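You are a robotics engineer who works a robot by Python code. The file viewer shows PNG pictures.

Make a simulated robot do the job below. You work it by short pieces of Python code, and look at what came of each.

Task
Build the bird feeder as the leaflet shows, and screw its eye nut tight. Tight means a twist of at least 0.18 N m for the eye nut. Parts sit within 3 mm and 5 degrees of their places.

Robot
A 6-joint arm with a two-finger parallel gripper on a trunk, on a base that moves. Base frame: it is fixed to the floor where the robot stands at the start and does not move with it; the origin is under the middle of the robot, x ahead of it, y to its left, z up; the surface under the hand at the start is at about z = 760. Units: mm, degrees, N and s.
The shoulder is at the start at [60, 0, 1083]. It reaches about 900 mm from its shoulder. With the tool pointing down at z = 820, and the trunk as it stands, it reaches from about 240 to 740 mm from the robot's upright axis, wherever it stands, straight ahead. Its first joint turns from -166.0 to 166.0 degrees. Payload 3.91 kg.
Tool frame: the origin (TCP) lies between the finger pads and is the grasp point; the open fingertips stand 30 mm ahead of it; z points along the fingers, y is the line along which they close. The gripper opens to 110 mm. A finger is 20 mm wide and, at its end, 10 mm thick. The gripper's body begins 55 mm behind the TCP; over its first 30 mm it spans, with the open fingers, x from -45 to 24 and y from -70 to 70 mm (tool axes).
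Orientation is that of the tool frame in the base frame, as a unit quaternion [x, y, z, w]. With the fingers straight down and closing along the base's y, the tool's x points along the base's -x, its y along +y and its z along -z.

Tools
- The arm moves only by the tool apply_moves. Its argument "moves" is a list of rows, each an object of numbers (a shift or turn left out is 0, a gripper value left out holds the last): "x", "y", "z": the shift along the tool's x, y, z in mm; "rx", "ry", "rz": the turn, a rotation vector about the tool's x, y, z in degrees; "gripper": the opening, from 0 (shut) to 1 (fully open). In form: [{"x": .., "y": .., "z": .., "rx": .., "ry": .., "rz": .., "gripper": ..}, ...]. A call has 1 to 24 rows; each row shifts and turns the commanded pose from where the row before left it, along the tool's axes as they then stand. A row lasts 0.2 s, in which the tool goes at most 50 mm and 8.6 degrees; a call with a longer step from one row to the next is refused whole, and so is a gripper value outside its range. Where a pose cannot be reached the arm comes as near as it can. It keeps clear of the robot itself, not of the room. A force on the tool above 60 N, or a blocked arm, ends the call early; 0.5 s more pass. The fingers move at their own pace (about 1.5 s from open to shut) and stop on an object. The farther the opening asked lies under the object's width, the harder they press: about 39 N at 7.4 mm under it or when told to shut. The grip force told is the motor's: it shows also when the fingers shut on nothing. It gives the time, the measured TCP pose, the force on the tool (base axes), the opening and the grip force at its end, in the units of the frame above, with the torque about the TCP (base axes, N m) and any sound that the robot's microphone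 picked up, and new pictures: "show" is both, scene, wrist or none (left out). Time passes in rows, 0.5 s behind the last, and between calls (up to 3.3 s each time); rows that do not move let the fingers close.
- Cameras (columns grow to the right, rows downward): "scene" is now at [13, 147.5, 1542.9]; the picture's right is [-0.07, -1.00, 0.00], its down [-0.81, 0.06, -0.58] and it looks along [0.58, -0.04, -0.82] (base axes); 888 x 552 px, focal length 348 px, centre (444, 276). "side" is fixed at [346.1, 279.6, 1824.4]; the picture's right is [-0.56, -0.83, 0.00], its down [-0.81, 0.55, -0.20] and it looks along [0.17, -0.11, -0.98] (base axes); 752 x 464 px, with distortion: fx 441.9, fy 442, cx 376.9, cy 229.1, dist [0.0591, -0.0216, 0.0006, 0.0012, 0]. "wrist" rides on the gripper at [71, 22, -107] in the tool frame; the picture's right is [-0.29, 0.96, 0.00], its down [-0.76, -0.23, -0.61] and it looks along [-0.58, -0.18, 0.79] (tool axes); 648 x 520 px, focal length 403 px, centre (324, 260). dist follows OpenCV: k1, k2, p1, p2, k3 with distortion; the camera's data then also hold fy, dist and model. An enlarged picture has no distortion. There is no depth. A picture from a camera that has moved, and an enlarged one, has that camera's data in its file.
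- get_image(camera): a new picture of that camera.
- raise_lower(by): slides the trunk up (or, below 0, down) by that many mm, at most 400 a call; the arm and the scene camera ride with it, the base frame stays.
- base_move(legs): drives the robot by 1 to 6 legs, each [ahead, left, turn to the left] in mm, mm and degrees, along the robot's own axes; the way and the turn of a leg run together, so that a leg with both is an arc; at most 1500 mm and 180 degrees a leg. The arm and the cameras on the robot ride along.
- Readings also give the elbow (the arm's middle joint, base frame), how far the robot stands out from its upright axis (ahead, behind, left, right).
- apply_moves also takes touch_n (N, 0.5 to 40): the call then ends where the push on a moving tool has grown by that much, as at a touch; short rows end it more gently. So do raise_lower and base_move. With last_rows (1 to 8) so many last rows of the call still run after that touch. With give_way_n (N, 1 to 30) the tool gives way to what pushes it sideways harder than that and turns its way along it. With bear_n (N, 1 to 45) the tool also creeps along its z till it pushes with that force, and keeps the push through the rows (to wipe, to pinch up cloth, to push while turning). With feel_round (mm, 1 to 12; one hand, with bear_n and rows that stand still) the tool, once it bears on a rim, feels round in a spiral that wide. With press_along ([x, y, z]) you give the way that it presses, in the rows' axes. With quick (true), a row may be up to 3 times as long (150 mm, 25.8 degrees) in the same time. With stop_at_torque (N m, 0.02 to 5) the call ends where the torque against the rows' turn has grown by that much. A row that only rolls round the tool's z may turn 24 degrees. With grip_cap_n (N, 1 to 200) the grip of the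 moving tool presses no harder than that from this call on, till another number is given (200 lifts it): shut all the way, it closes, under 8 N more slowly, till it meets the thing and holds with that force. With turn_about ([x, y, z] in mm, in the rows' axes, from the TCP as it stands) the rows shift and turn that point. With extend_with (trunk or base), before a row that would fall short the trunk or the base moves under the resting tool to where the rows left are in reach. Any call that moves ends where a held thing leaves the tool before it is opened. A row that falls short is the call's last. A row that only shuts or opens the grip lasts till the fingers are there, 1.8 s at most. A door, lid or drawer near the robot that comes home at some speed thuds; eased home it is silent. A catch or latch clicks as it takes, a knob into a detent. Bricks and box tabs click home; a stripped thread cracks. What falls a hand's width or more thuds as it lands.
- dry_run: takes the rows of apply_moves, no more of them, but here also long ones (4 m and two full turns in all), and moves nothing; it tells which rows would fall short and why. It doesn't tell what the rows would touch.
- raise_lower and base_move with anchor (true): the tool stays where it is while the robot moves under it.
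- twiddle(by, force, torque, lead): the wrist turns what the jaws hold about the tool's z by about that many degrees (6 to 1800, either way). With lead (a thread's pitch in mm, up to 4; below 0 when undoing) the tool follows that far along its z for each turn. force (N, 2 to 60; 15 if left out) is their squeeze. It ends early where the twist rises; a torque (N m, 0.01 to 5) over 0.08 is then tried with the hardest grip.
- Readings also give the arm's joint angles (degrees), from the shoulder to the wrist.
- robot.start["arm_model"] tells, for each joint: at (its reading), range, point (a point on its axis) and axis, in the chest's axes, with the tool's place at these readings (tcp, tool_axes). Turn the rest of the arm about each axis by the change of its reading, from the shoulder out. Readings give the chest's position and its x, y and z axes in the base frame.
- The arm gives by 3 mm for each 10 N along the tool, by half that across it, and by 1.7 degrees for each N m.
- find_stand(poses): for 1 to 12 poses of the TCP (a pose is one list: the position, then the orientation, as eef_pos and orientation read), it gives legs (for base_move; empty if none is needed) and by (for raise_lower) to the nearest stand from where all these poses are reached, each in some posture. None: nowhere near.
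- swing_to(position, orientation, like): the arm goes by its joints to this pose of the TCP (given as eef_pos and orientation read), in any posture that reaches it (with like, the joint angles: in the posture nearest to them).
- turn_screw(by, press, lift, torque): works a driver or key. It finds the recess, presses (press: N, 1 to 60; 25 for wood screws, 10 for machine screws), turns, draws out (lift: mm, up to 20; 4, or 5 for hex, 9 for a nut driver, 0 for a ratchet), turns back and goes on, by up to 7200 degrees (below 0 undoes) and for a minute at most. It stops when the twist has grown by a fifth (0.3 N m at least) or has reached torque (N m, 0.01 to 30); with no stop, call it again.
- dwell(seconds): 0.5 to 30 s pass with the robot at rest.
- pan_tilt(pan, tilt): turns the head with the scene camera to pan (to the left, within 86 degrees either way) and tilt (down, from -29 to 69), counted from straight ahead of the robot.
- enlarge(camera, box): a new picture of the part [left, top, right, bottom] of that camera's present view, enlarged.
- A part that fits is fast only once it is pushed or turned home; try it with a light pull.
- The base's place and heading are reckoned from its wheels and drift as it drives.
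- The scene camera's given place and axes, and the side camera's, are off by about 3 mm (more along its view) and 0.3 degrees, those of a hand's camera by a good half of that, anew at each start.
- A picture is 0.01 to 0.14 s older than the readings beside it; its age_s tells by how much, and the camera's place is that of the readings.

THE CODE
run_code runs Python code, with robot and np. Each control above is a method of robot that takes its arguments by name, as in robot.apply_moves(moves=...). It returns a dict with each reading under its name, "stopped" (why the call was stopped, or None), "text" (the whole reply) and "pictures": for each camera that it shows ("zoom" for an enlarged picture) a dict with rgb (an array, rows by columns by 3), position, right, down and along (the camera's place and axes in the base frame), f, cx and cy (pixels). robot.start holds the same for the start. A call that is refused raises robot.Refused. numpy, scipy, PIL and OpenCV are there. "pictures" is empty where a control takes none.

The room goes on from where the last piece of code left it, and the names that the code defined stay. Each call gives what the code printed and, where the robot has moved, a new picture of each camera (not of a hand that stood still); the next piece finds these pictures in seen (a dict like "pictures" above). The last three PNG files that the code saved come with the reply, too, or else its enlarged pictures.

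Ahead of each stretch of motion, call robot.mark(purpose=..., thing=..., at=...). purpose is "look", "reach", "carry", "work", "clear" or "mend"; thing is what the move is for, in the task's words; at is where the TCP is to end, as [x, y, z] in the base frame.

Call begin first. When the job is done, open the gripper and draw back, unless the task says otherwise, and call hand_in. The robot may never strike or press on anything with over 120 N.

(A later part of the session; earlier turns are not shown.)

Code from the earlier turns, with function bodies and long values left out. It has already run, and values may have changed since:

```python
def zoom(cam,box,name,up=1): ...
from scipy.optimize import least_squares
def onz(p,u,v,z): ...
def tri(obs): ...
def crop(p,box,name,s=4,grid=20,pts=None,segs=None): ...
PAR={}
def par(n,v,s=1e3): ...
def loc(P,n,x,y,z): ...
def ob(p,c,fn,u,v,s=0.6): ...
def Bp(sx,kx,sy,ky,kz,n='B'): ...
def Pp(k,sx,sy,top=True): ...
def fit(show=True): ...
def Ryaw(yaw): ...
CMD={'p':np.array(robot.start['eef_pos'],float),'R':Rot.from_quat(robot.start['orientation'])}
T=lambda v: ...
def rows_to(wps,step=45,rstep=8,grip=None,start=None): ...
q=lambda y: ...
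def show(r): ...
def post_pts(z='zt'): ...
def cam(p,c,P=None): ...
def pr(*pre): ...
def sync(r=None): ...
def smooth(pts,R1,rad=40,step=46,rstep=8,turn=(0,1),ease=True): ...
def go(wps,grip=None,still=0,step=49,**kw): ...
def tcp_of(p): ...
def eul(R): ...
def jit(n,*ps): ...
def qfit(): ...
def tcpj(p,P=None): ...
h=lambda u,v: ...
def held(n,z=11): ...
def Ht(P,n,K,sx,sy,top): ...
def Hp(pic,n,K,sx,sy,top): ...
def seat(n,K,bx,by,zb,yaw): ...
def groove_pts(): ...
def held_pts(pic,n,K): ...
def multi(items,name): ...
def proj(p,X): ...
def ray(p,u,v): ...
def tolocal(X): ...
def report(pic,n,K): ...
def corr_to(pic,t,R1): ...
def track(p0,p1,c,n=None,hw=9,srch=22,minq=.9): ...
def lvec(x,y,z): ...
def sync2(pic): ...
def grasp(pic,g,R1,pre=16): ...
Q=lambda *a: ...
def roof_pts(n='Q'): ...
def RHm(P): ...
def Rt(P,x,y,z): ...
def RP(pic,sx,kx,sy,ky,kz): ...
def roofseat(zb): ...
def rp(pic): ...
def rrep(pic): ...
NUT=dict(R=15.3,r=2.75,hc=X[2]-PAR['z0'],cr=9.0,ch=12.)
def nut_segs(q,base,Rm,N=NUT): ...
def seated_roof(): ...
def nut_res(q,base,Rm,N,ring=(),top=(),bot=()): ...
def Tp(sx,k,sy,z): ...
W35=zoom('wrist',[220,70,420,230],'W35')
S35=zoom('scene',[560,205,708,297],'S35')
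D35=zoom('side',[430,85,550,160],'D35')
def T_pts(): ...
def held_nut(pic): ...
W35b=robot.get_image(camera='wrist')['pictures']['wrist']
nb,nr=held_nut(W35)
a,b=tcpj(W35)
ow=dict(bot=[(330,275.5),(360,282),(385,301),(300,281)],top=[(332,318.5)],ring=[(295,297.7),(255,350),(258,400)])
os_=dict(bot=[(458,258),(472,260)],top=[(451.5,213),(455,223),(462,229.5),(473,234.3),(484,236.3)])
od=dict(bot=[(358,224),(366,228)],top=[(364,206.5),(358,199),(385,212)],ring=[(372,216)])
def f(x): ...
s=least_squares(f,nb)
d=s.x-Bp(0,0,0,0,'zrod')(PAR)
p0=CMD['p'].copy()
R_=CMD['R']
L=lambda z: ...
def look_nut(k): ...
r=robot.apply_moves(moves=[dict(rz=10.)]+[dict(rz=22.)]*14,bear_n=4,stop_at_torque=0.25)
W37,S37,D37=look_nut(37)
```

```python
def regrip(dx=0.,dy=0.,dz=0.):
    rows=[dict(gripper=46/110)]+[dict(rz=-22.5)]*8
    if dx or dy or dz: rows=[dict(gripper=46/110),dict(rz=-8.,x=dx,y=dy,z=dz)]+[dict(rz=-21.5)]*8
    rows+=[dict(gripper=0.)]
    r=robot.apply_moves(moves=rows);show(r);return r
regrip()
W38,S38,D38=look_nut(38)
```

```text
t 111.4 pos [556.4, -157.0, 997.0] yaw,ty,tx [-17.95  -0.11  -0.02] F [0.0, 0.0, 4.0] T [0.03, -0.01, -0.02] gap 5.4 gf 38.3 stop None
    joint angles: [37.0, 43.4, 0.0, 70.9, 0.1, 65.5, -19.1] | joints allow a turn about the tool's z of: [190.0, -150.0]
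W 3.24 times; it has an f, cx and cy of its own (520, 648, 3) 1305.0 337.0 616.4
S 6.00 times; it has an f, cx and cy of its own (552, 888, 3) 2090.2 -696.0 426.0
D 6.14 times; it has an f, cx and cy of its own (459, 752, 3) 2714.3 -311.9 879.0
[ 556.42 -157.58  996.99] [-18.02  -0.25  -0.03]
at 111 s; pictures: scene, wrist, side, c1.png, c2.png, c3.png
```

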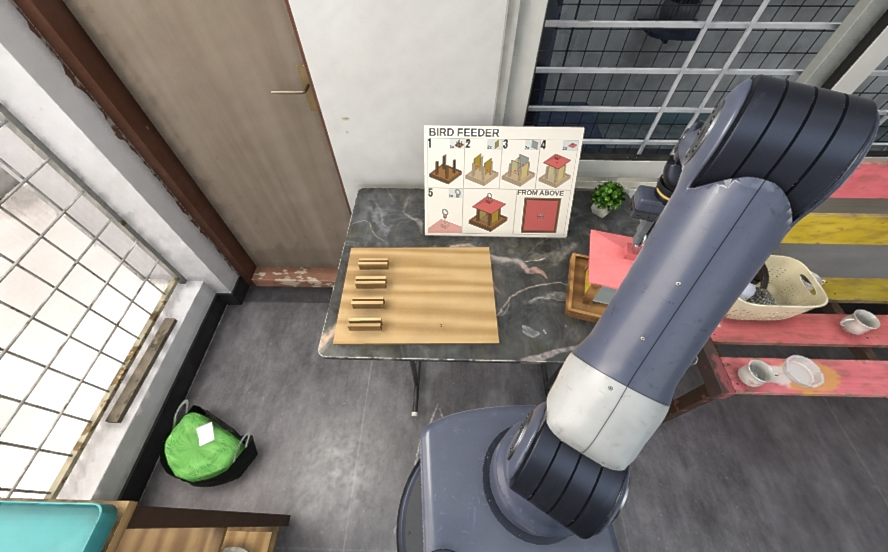

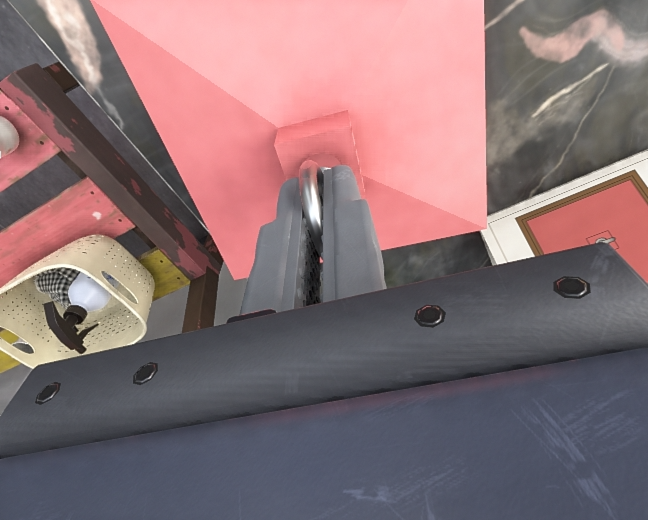

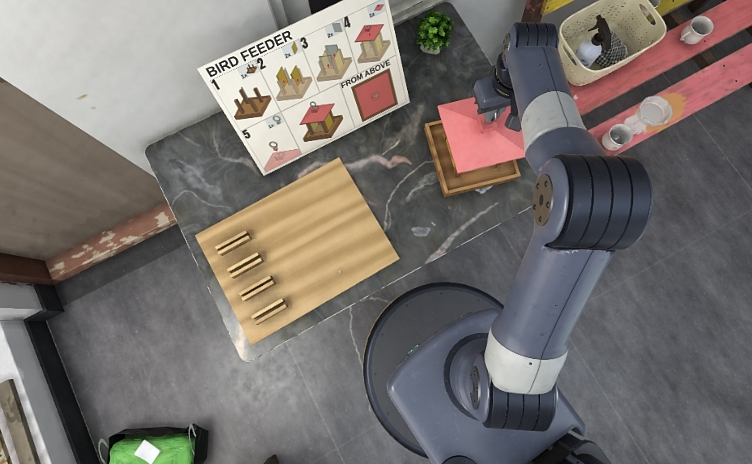

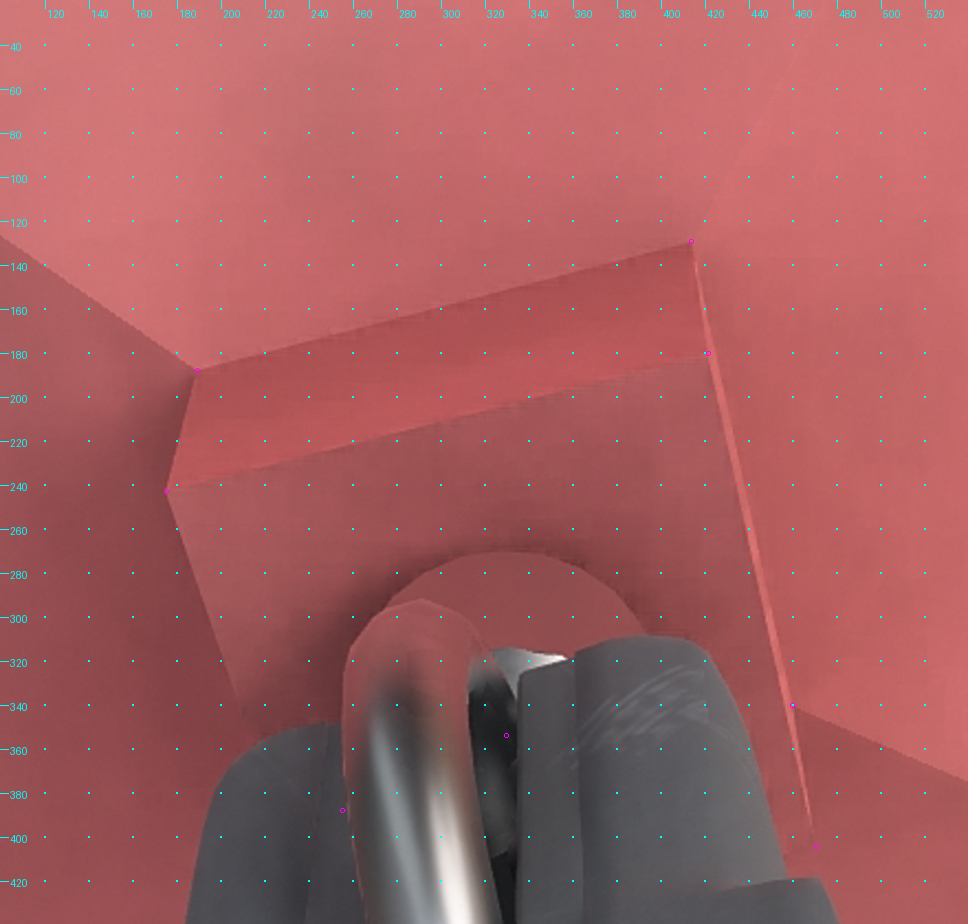

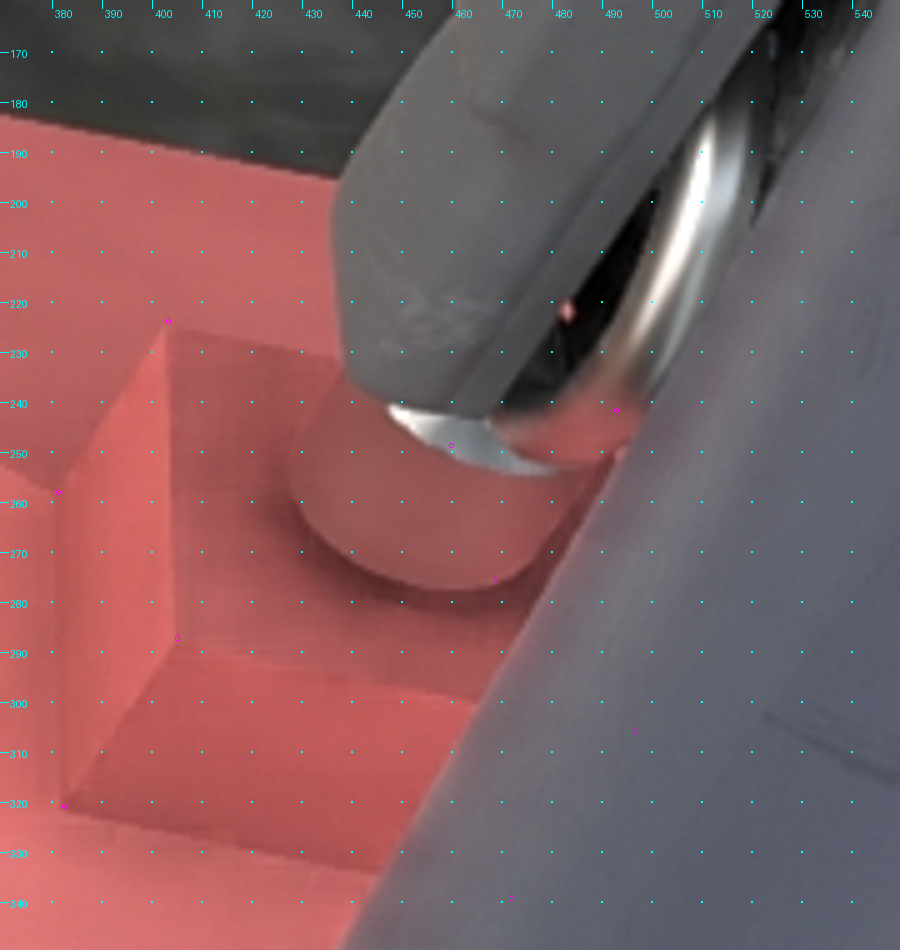

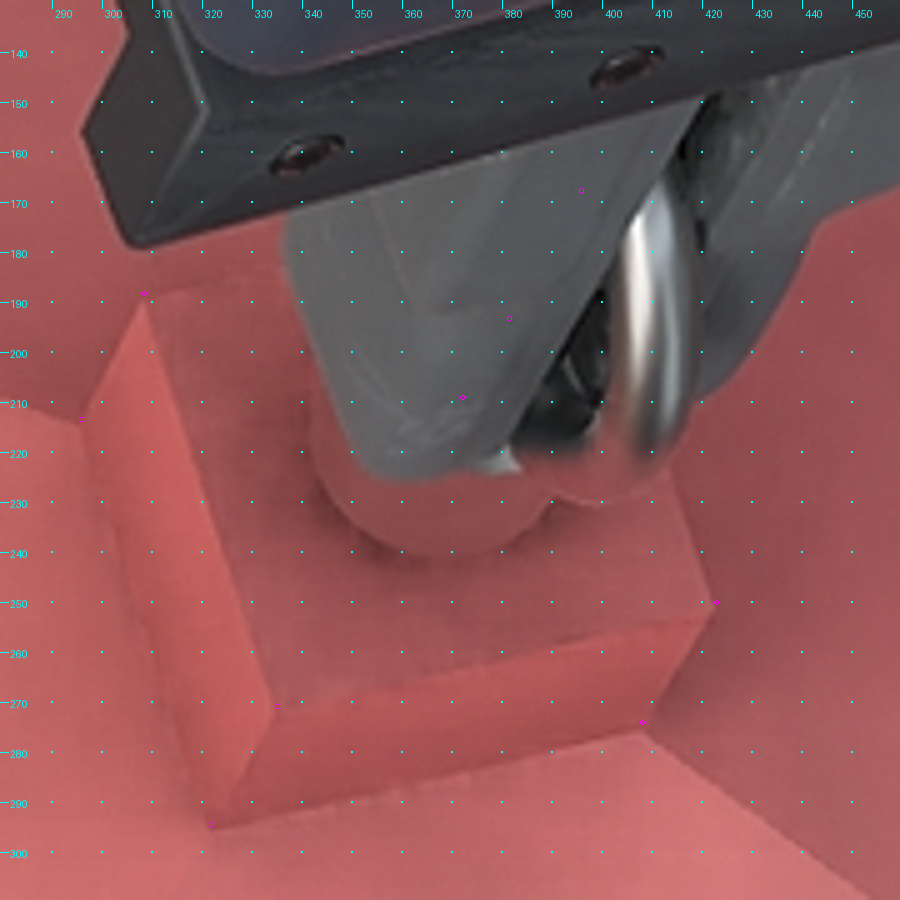

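```python
def knobcam(Wp,obs):
    def mk(x):
        q=cam(Wp,'wrist');q['position']=q['position']+x;return q
    X=np.array([Tp(*a)(PAR) for a,u in obs]);U=np.array([u for a,u in obs])
    s=least_squares(lambda x:(proj(mk(x),X)-U).ravel(),[0,0,0]);return mk(s.x)
q37=knobcam(W37,[((1,'kw',1,'zk'),(179.3,238.5)),((1,'kw',-1,'zk'),(426,176)),((1,'kw',1,'zkb'),(193,184.3)),((1,'kw',-1,'zkb'),(418.3,125.5)),((-1,'kw',-1,'zk'),(474.5,401))])
q38=knobcam(W38,[((-1,'kw',-1,'zk'),(175,242.5)),((-1,'kw',1,'zk'),(421.5,180)),((-1,'kw',-1,'zkb'),(189,187.7)),((-1,'kw',1,'zkb'),(413.5,129)),((1,'kw',1,'zk'),(470,404.5))])
k0=Tp(0,'kw',0,'zk')(PAR)
f=lambda x:np.r_[nut_res(q37,k0+x,np.eye(3),NUT,bot=[(330,274.3),(360,281),(300,280.5)]),nut_res(q38,k0+x,np.eye(3),NUT,bot=[(329,270),(360,276.5),(300,276)])]
s=least_squares(f,[0,0,4]);print('nut over knob',s.x,s.fun)
def stroke(step=21.5,tq=.12):
    n=int(np.ceil(172/step))
    r=robot.apply_moves(moves=[dict(rz=8.,z=.5)]+[dict(rz=172/n)]*n,stop_at_torque=tq);show(r);return r
r=stroke()
if not r['stopped']:
    regrip();r=stroke()
W39,S39,D39=look_nut(39)
```

```text
nut over knob [-0.3   0.55  3.98] [ 0.01 -0.05  0.04 -0.   -0.05  0.05]
t 113.6 pos [555.6, -156.8, 996.5] yaw,ty,tx [162.39   0.04  -0.23] F [-1.9, -1.1, 5.0] T [0.02, 0.06, 0.04] gap 5.4 gf 38.7 stop None
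    joint angles: [37.0, 43.5, 0.0, 70.8, -0.1, 65.7, 160.7] | joints allow a turn about the tool's z of: [10.0, -330.0]
t 118.2 pos [556.5, -157.1, 996.5] yaw,ty,tx [-17.61  -0.08  -0.24] F [-0.3, 0.9, 3.8] T [0.04, -0.01, 0.0] gap 5.4 gf 38.7 stop None
    joint angles: [37.0, 43.5, 0.0, 70.9, -0.1, 65.4, -19.2] | joints allow a turn about the tool's z of: [190.0, -150.0]
t 120.5 pos [555.8, -158.4, 995.5] yaw,ty,tx [162.28   0.21   0.15] F [-4.4, 3.6, 3.5] T [-0.05, -0.04, 0.03] gap 5.4 gf 39.0 stop None
    joint angles: [37.0, 43.7, 0.0, 70.7, 0.0, 65.9, 160.8] | joints allow a turn about the tool's z of: [10.0, -330.0]
W 3.24 times; it has an f, cx and cy of its own (520, 648, 3) 1305.0 337.0 616.4
S 6.00 times; it has an f, cx and cy of its own (552, 888, 3) 2090.2 -696.0 426.0
D 6.14 times; it has an f, cx and cy of its own (459, 752, 3) 2714.3 -311.9 879.0
[ 554.84 -156.44  996.06] [162.12   0.27   0.1 ]
at 120 s; pictures: scene, wrist, side, c1.png, c2.png, c3.png
```

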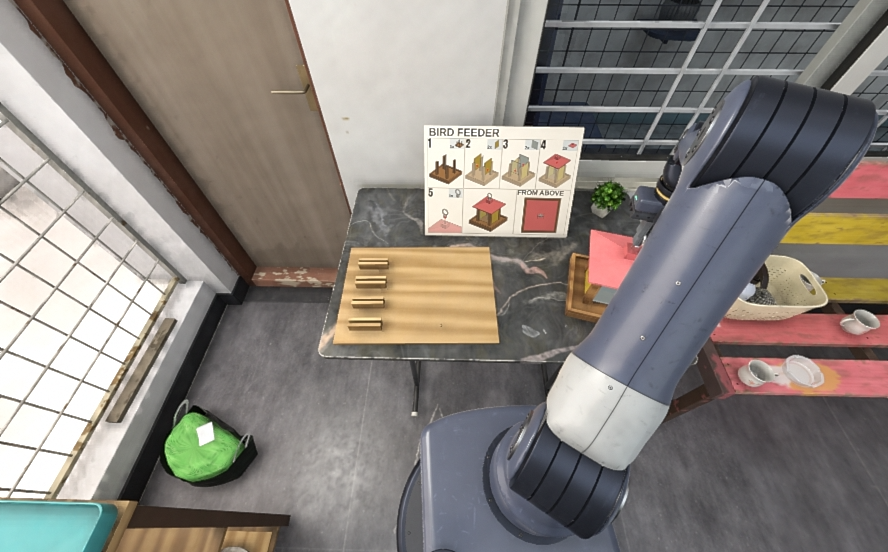

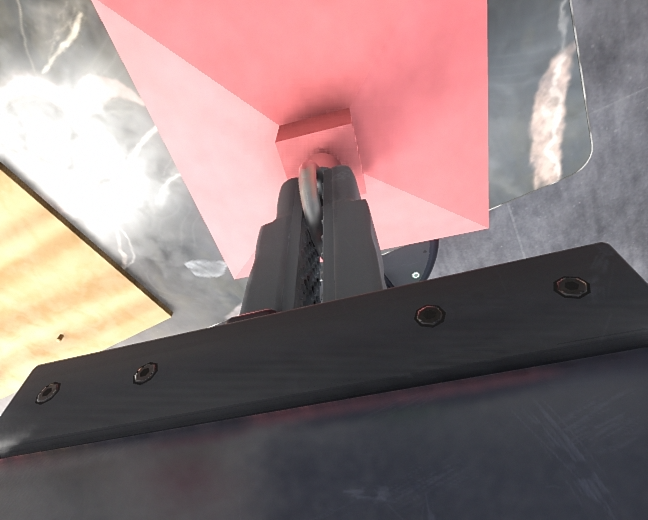

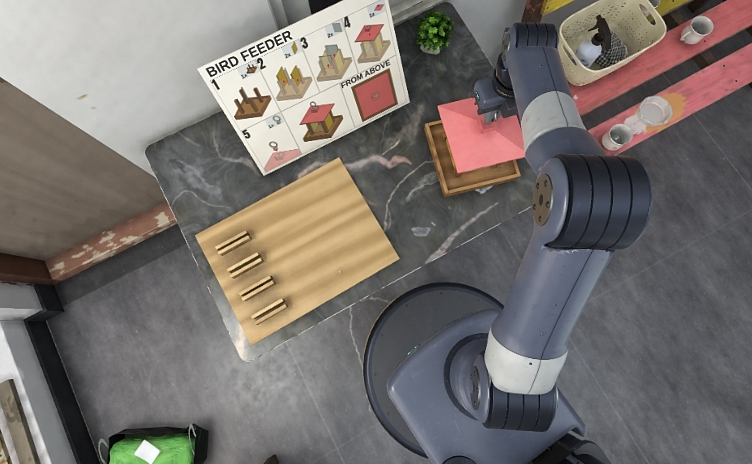

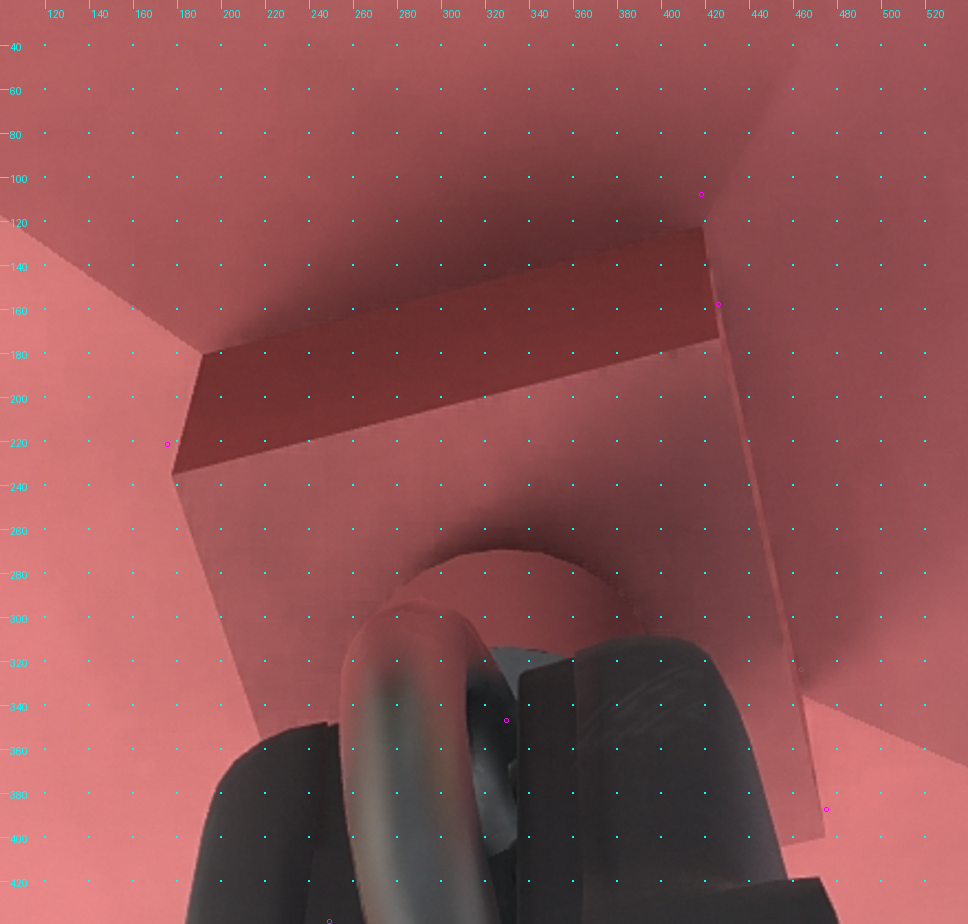

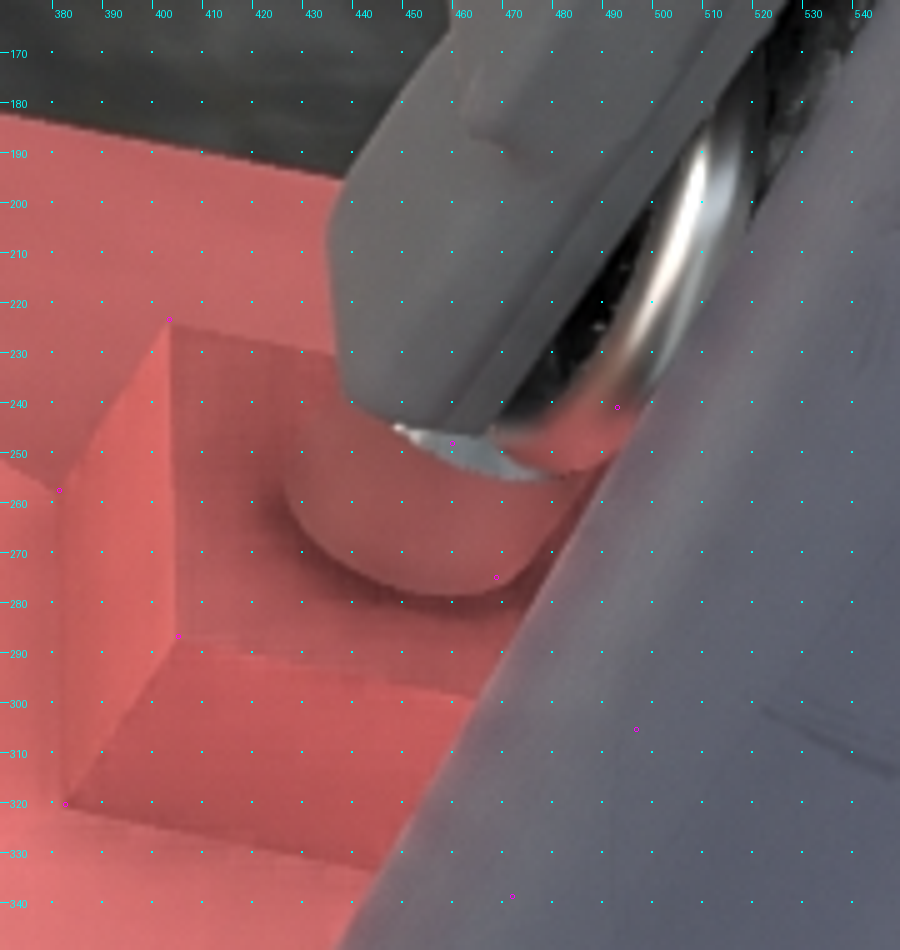

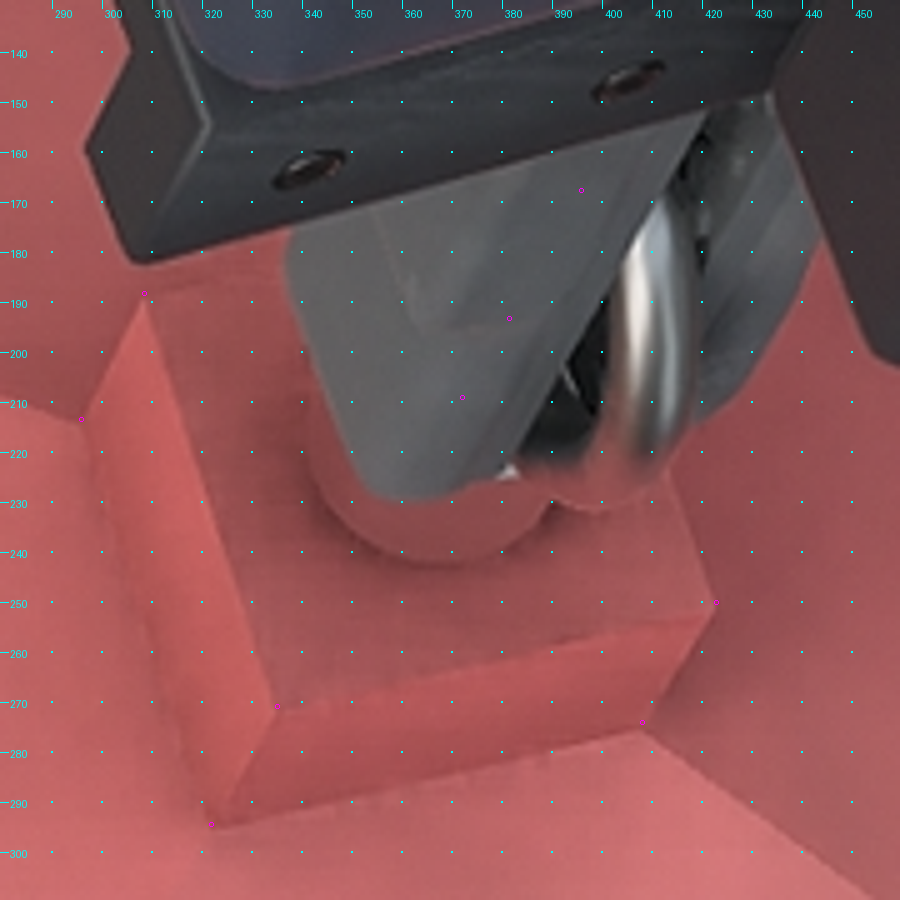

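```python
q39=knobcam(W39,[((1,'kw',1,'zk'),(177.5,235)),((1,'kw',-1,'zk'),(426.5,173)),((1,'kw',1,'zkb'),(191.7,180.5)),((1,'kw',-1,'zkb'),(419,122)),((-1,'kw',-1,'zk'),(474.5,399.5))])
print('gap',least_squares(lambda z:nut_res(q39,k0+[-.3,.55,z[0]],np.eye(3),NUT,bot=[(328,269),(360,276),(300,274.5)]),[3]).x)
for i in range(4):
    r=regrip(-.41,-.13,0) if i==0 else regrip()
    if r['stopped'] or abs(r['finger_gap']-5.4)>.8: break
    r=stroke()
    if r['stopped'] or np.linalg.norm(r['wrist_force'])>12: break
W40,S40,D40=look_nut(40)
```

```text
gap [3.07]
t 125.0 pos [555.6, -158.2, 995.4] yaw,ty,tx [-17.72  -0.32  -0.17] F [0.9, 0.0, 4.7] T [0.0, -0.01, 0.05] gap 5.4 gf 39.3 stop None
    joint angles: [37.1, 43.2, 0.0, 71.4, 0.0, 64.9, -19.2] | joints allow a turn about the tool's z of: [190.0, -150.0]
t 127.2 pos [557.2, -157.9, 994.1] yaw,ty,tx [162.51   0.34   0.05] F [0.7, -0.7, 5.0] T [0.16, 0.31, 0.08] gap 5.4 gf 39.2 stop None
    joint angles: [36.9, 43.8, 0.0, 70.6, -0.2, 65.8, 160.8] | joints allow a turn about the tool's z of: [10.0, -330.0]
t 131.4 pos [556.4, -157.5, 995.4] yaw,ty,tx [-17.72  -0.1   -0.13] F [0.8, 0.6, 4.3] T [0.01, -0.02, 0.06] gap 5.4 gf 39.4 stop None
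    joint angles: [37.1, 43.5, 0.0, 71.1, 0.1, 65.3, -19.3] | joints allow a turn about the tool's z of: [190.0, -150.0]
t 133.6 pos [556.6, -157.5, 994.9] yaw,ty,tx [162.39   0.11   0.02] F [-0.1, 0.3, 3.3] T [0.0, 0.02, 0.0] gap 5.4 gf 39.2 stop None
    joint angles: [37.0, 43.7, 0.0, 70.8, 0.0, 65.6, 160.7] | joints allow a turn about the tool's z of: [10.0, -330.0]
t 137.4 pos [556.3, -157.4, 995.0] yaw,ty,tx [-17.61  -0.11  -0.02] F [0.5, -0.3, 4.0] T [-0.02, 0.01, 0.0] gap 5.5 gf 38.6 stop None
    joint angles: [37.0, 43.5, 0.0, 71.1, 0.0, 65.2, -19.4] | joints allow a turn about the tool's z of: [190.0, -150.0]
t 139.7 pos [555.3, -158.7, 994.2] yaw,ty,tx [162.05   0.11   0.02] F [0.6, 1.9, 3.1] T [0.02, 0.03, 0.08] gap 5.4 gf 39.5 stop None
    joint angles: [37.0, 43.7, 0.0, 70.9, 0.0, 65.5, 160.9] | joints allow a turn about the tool's z of: [10.0, -330.0]
t 143.2 pos [554.8, -158.5, 994.2] yaw,ty,tx [-17.61   0.04  -0.23] F [0.0, 1.1, 2.6] T [0.02, 0.0, 0.04] gap 5.5 gf 38.7 stop None
    joint angles: [37.0, 43.5, 0.0, 71.2, 0.0, 65.1, -19.3] | joints allow a turn about the tool's z of: [190.0, -150.0]
t 145.5 pos [555.6, -158.7, 993.7] yaw,ty,tx [162.17   0.13  -0.1 ] F [0.5, 0.6, 3.0] T [0.0, -0.01, 0.02] gap 5.4 gf 39.1 stop None
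    joint angles: [37.0, 43.8, 0.0, 70.8, -0.1, 65.4, 161.0] | joints allow a turn about the tool's z of: [10.0, -330.0]
W 3.24 times; it has an f, cx and cy of its own (520, 648, 3) 1305.0 337.0 616.4
S 6.00 times; it has an f, cx and cy of its own (552, 888, 3) 2090.2 -696.0 426.0
D 6.14 times; it has an f, cx and cy of its own (459, 752, 3) 2714.3 -311.9 879.0
[ 557.01 -156.27  994.18] [161.98   0.13   0.06]
at 145 s; pictures: scene, wrist, side, c1.png, c2.png, c3.png
```

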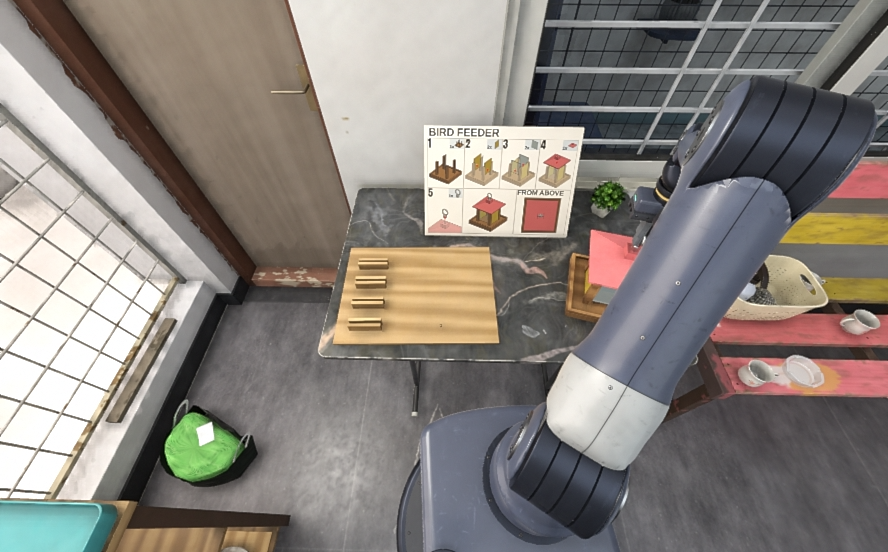

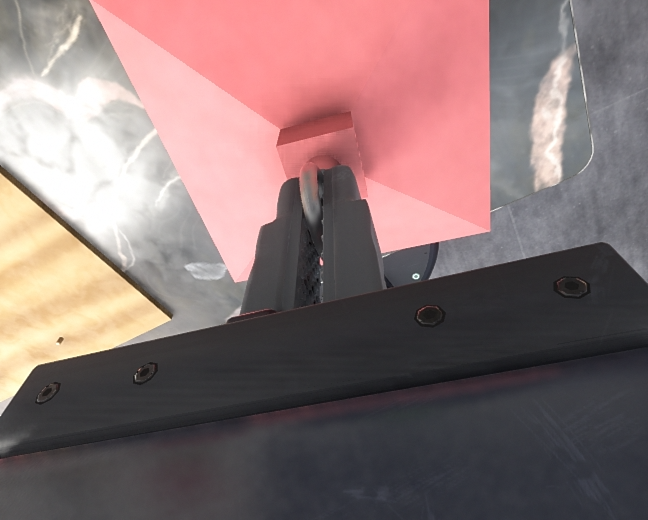

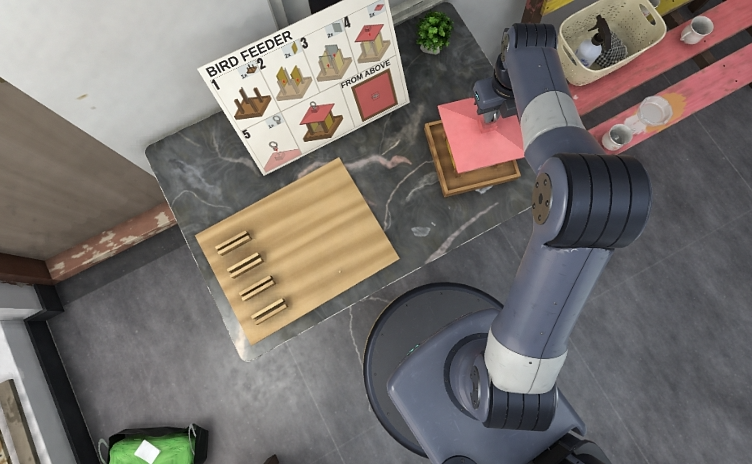

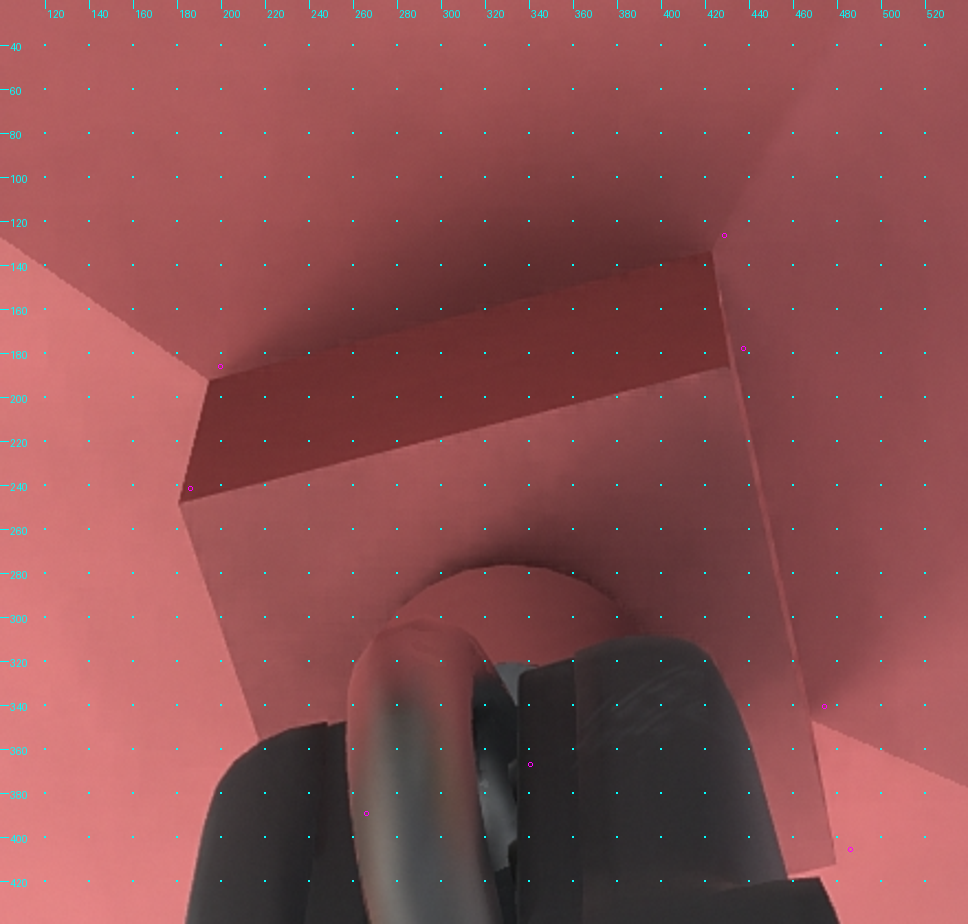

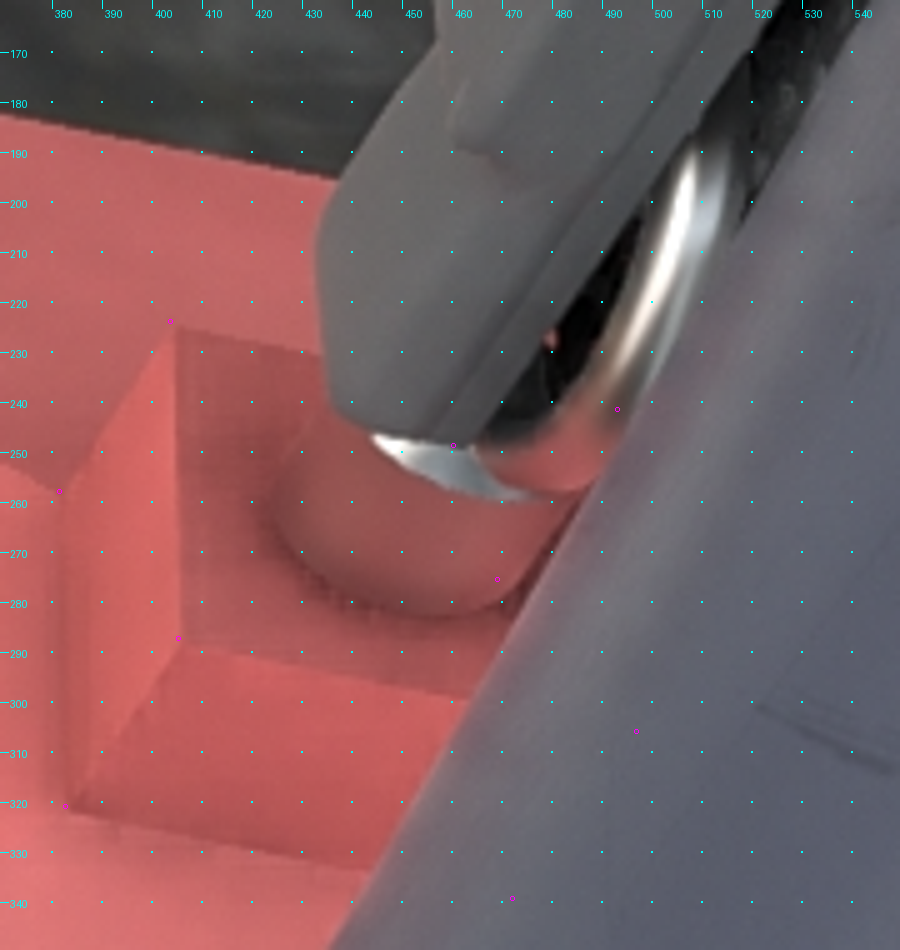

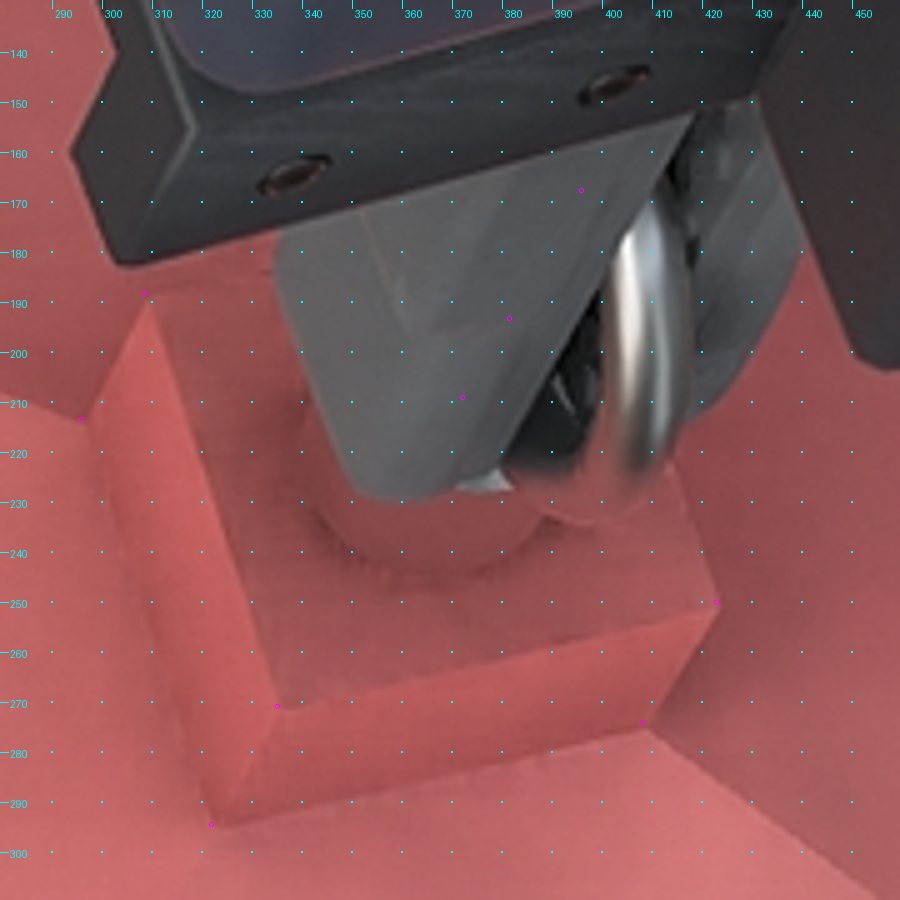

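```python
q40=knobcam(W40,[((1,'kw',1,'zk'),(181,248.5)),((1,'kw',-1,'zk'),(431.5,185.5)),((1,'kw',1,'zkb'),(194.7,192.5)),((1,'kw',-1,'zkb'),(423,133.3)),((-1,'kw',-1,'zk'),(479,411.5))])
print('gap',least_squares(lambda z:nut_res(q40,k0+[-.3,.55,z[0]],np.eye(3),NUT,bot=[(330,276),(360,282),(300,282.5)]),[3]).x)
for step in (14.5,9.):
    r=regrip()
    if r['stopped'] or abs(r['finger_gap']-5.4)>.8: break
    r=stroke(step)
    if r['stopped'] or np.linalg.norm(r['wrist_force'])>12 or r['wrist_torque'][2]>.11: break
W41,S41,D41=look_nut(41)
```

```text
gap [1.24]
t 149.2 pos [557.4, -157.8, 991.7] yaw,ty,tx [-17.83   0.    -0.  ] F [1.2, 2.9, 4.8] T [0.02, -0.04, 0.01] gap 5.4 gf 38.9 stop None
    joint angles: [37.1, 43.8, 0.0, 70.9, 0.0, 65.4, -19.2] | joints allow a turn about the tool's z of: [190.0, -150.0]
t 152.4 pos [557.2, -157.7, 991.2] yaw,ty,tx [162.17   0.    -0.  ] F [0.1, 0.6, 3.3] T [0.0, 0.0, -0.01] gap 5.4 gf 38.5 stop None
    joint angles: [37.1, 43.7, 0.0, 71.1, 0.0, 65.1, 160.8] | joints allow a turn about the tool's z of: [10.0, -330.0]
t 156.3 pos [556.8, -157.4, 992.8] yaw,ty,tx [-17.49  -0.11  -0.02] F [-0.3, 0.6, 3.1] T [0.01, -0.02, -0.02] gap 5.4 gf 38.8 stop None
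    joint angles: [37.0, 43.8, 0.0, 71.0, 0.1, 65.1, -19.3] | joints allow a turn about the tool's z of: [190.0, -150.0]
t 160.9 pos [555.2, -157.2, 992.1] yaw,ty,tx [162.39   0.11   0.02] F [0.0, 0.9, 5.3] T [0.05, 0.25, 0.01] gap 5.4 gf 38.9 stop None
    joint angles: [37.0, 43.7, 0.0, 71.1, -0.1, 65.2, 160.7] | joints allow a turn about the tool's z of: [10.0, -330.0]
W 3.24 times; it has an f, cx and cy of its own (520, 648, 3) 1305.0 337.0 616.4
S 6.00 times; it has an f, cx and cy of its own (552, 888, 3) 2090.2 -696.0 426.0
D 6.14 times; it has an f, cx and cy of its own (459, 752, 3) 2714.3 -311.9 879.0
[ 555.84 -156.47  993.25] [162.32   0.14  -0.13]
at 161 s; pictures: scene, wrist, side, c1.png, c2.png, c3.png
```

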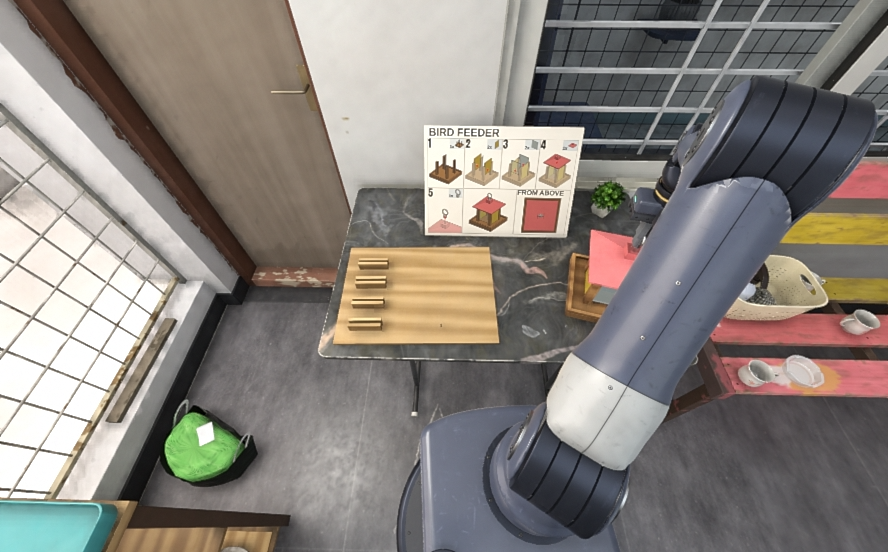

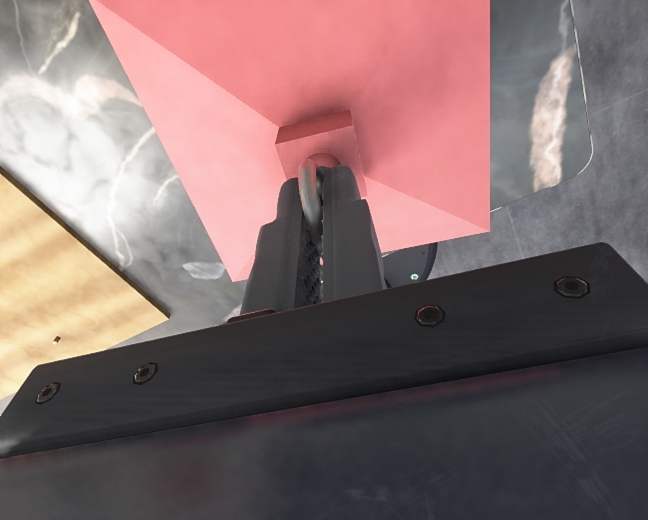

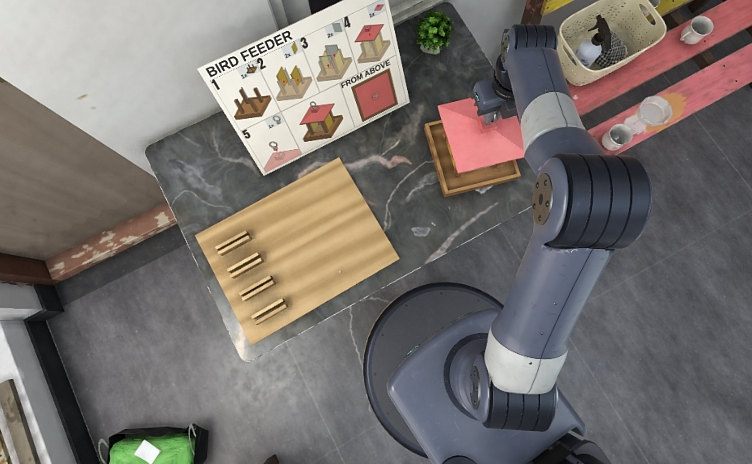

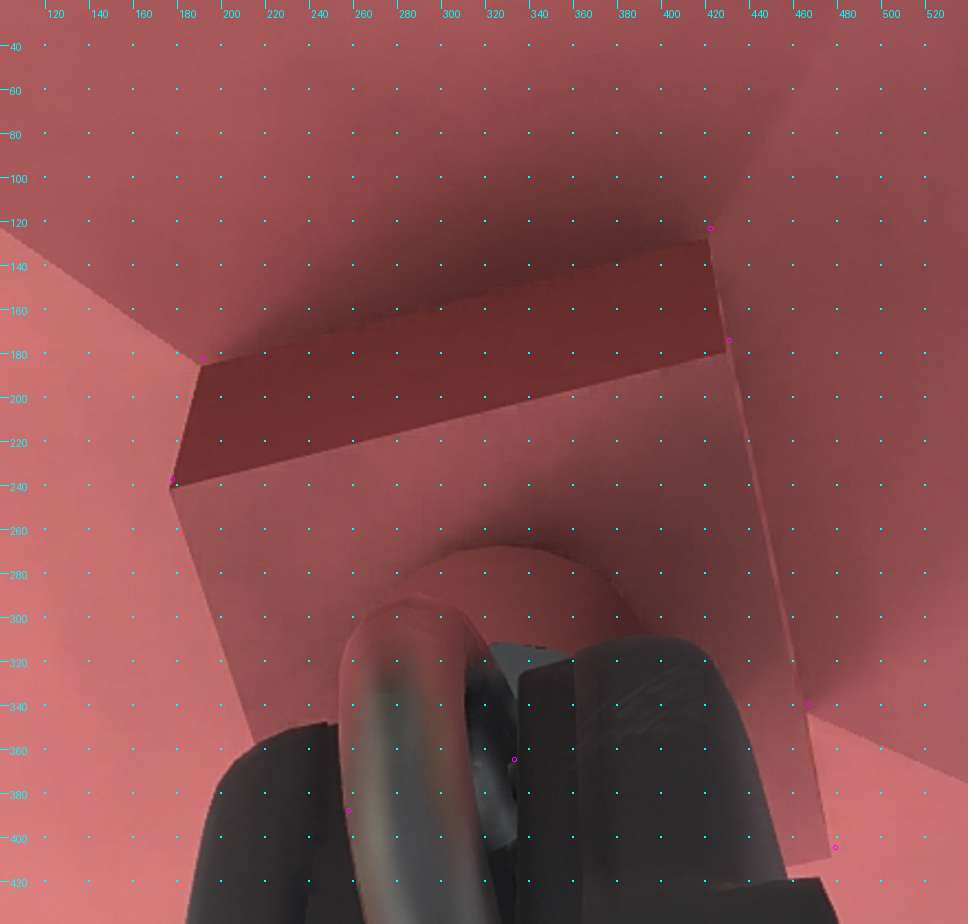

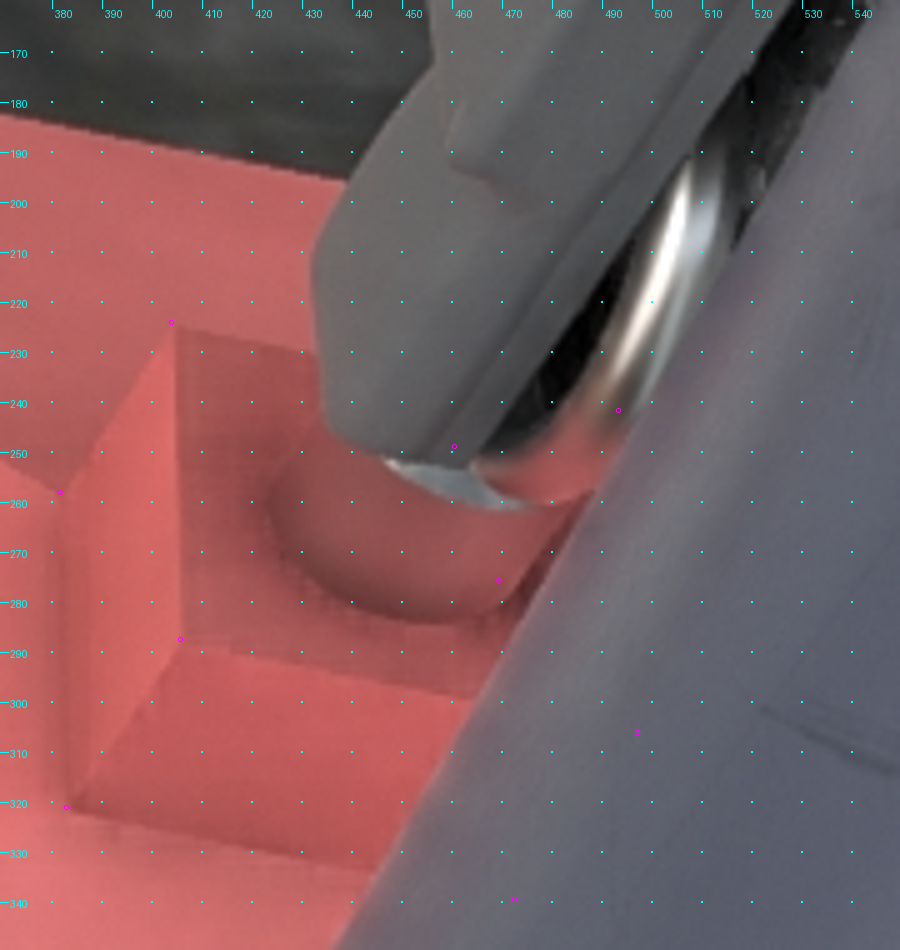

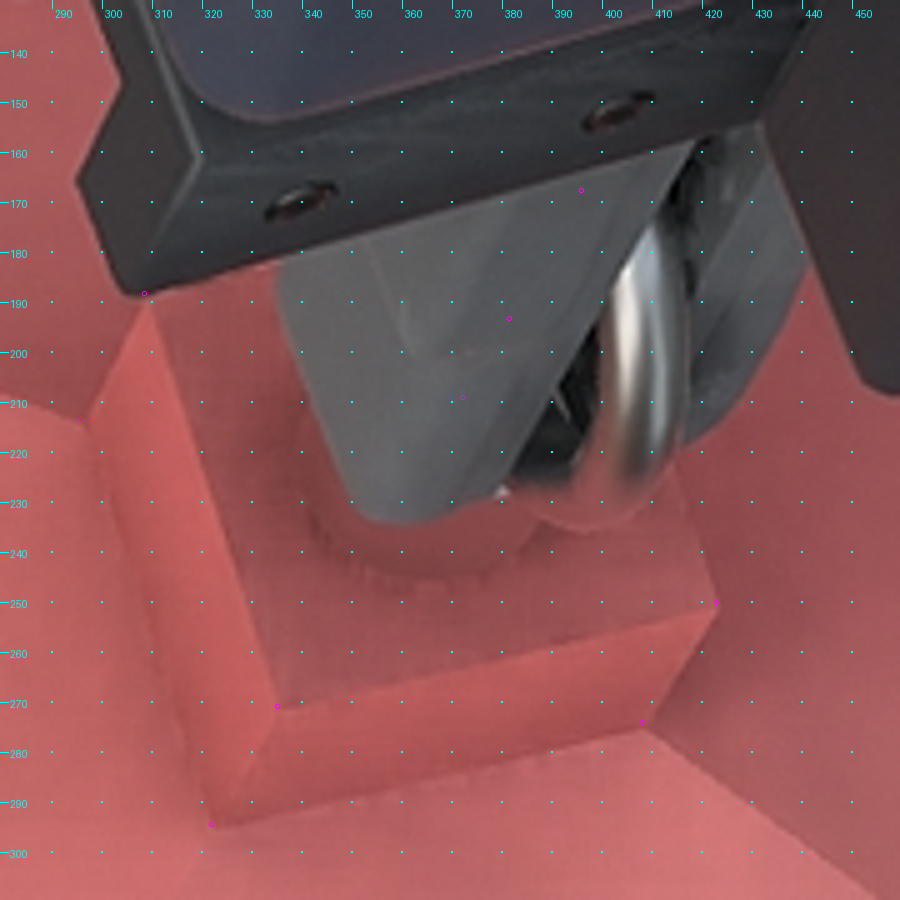

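```python
r=regrip()
if not r['stopped'] and abs(r['finger_gap']-5.4)<.8:
    r=robot.apply_moves(moves=[dict(rz=7.,z=.02)]*24,stop_at_torque=.14);show(r)
W42,S42,D42=look_nut(42)
D42b=zoom('side',[410,80,570,205],'D42b')
crop(D42b,[130,0,600,459],'c4',s=2,pts=proj(cam(D42b,'side'),seated_roof()))
```

```text
t 164.8 pos [556.2, -158.2, 992.7] yaw,ty,tx [-17.83   0.11   0.02] F [0.4, 1.3, 3.5] T [0.0, -0.03, 0.03] gap 5.5 gf 39.3 stop None
    joint angles: [37.0, 43.9, 0.0, 70.8, 0.0, 65.3, -19.2] | joints allow a turn about the tool's z of: [190.0, -150.0]
t 167.1 pos [555.9, -158.5, 992.5] yaw,ty,tx [-70.62  -0.07   0.09] F [1.6, 0.4, -0.7] T [-0.03, -0.03, -0.09] gap 5.4 gf 39.1 stop stopped in row 9: the torque grew by the amount asked; the commanded pose is now the measured one
    joint angles: [37.1, 43.8, 0.0, 71.0, 0.1, 65.3, 33.6] | joints allow a turn about the tool's z of: [130.0, -200.0] | stopped in row 9: the torque grew by the amount asked; the commanded pose is now the measured one
W 3.24 times; it has an f, cx and cy of its own (520, 648, 3) 1305.0 337.0 616.4
S 6.00 times; it has an f, cx and cy of its own (552, 888, 3) 2090.2 -696.0 426.0
D 6.14 times; it has an f, cx and cy of its own (459, 752, 3) 2714.3 -311.9 879.0
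[ 555.49 -157.16  992.36] [-70.89  -0.05   0.11]
D42b 3.69 times; it has an f, cx and cy of its own (459, 752, 3) 1631.7 -37.0 546.9
at 167 s; pictures: scene, wrist, side, c3.png, D42b.png, c4.png
```

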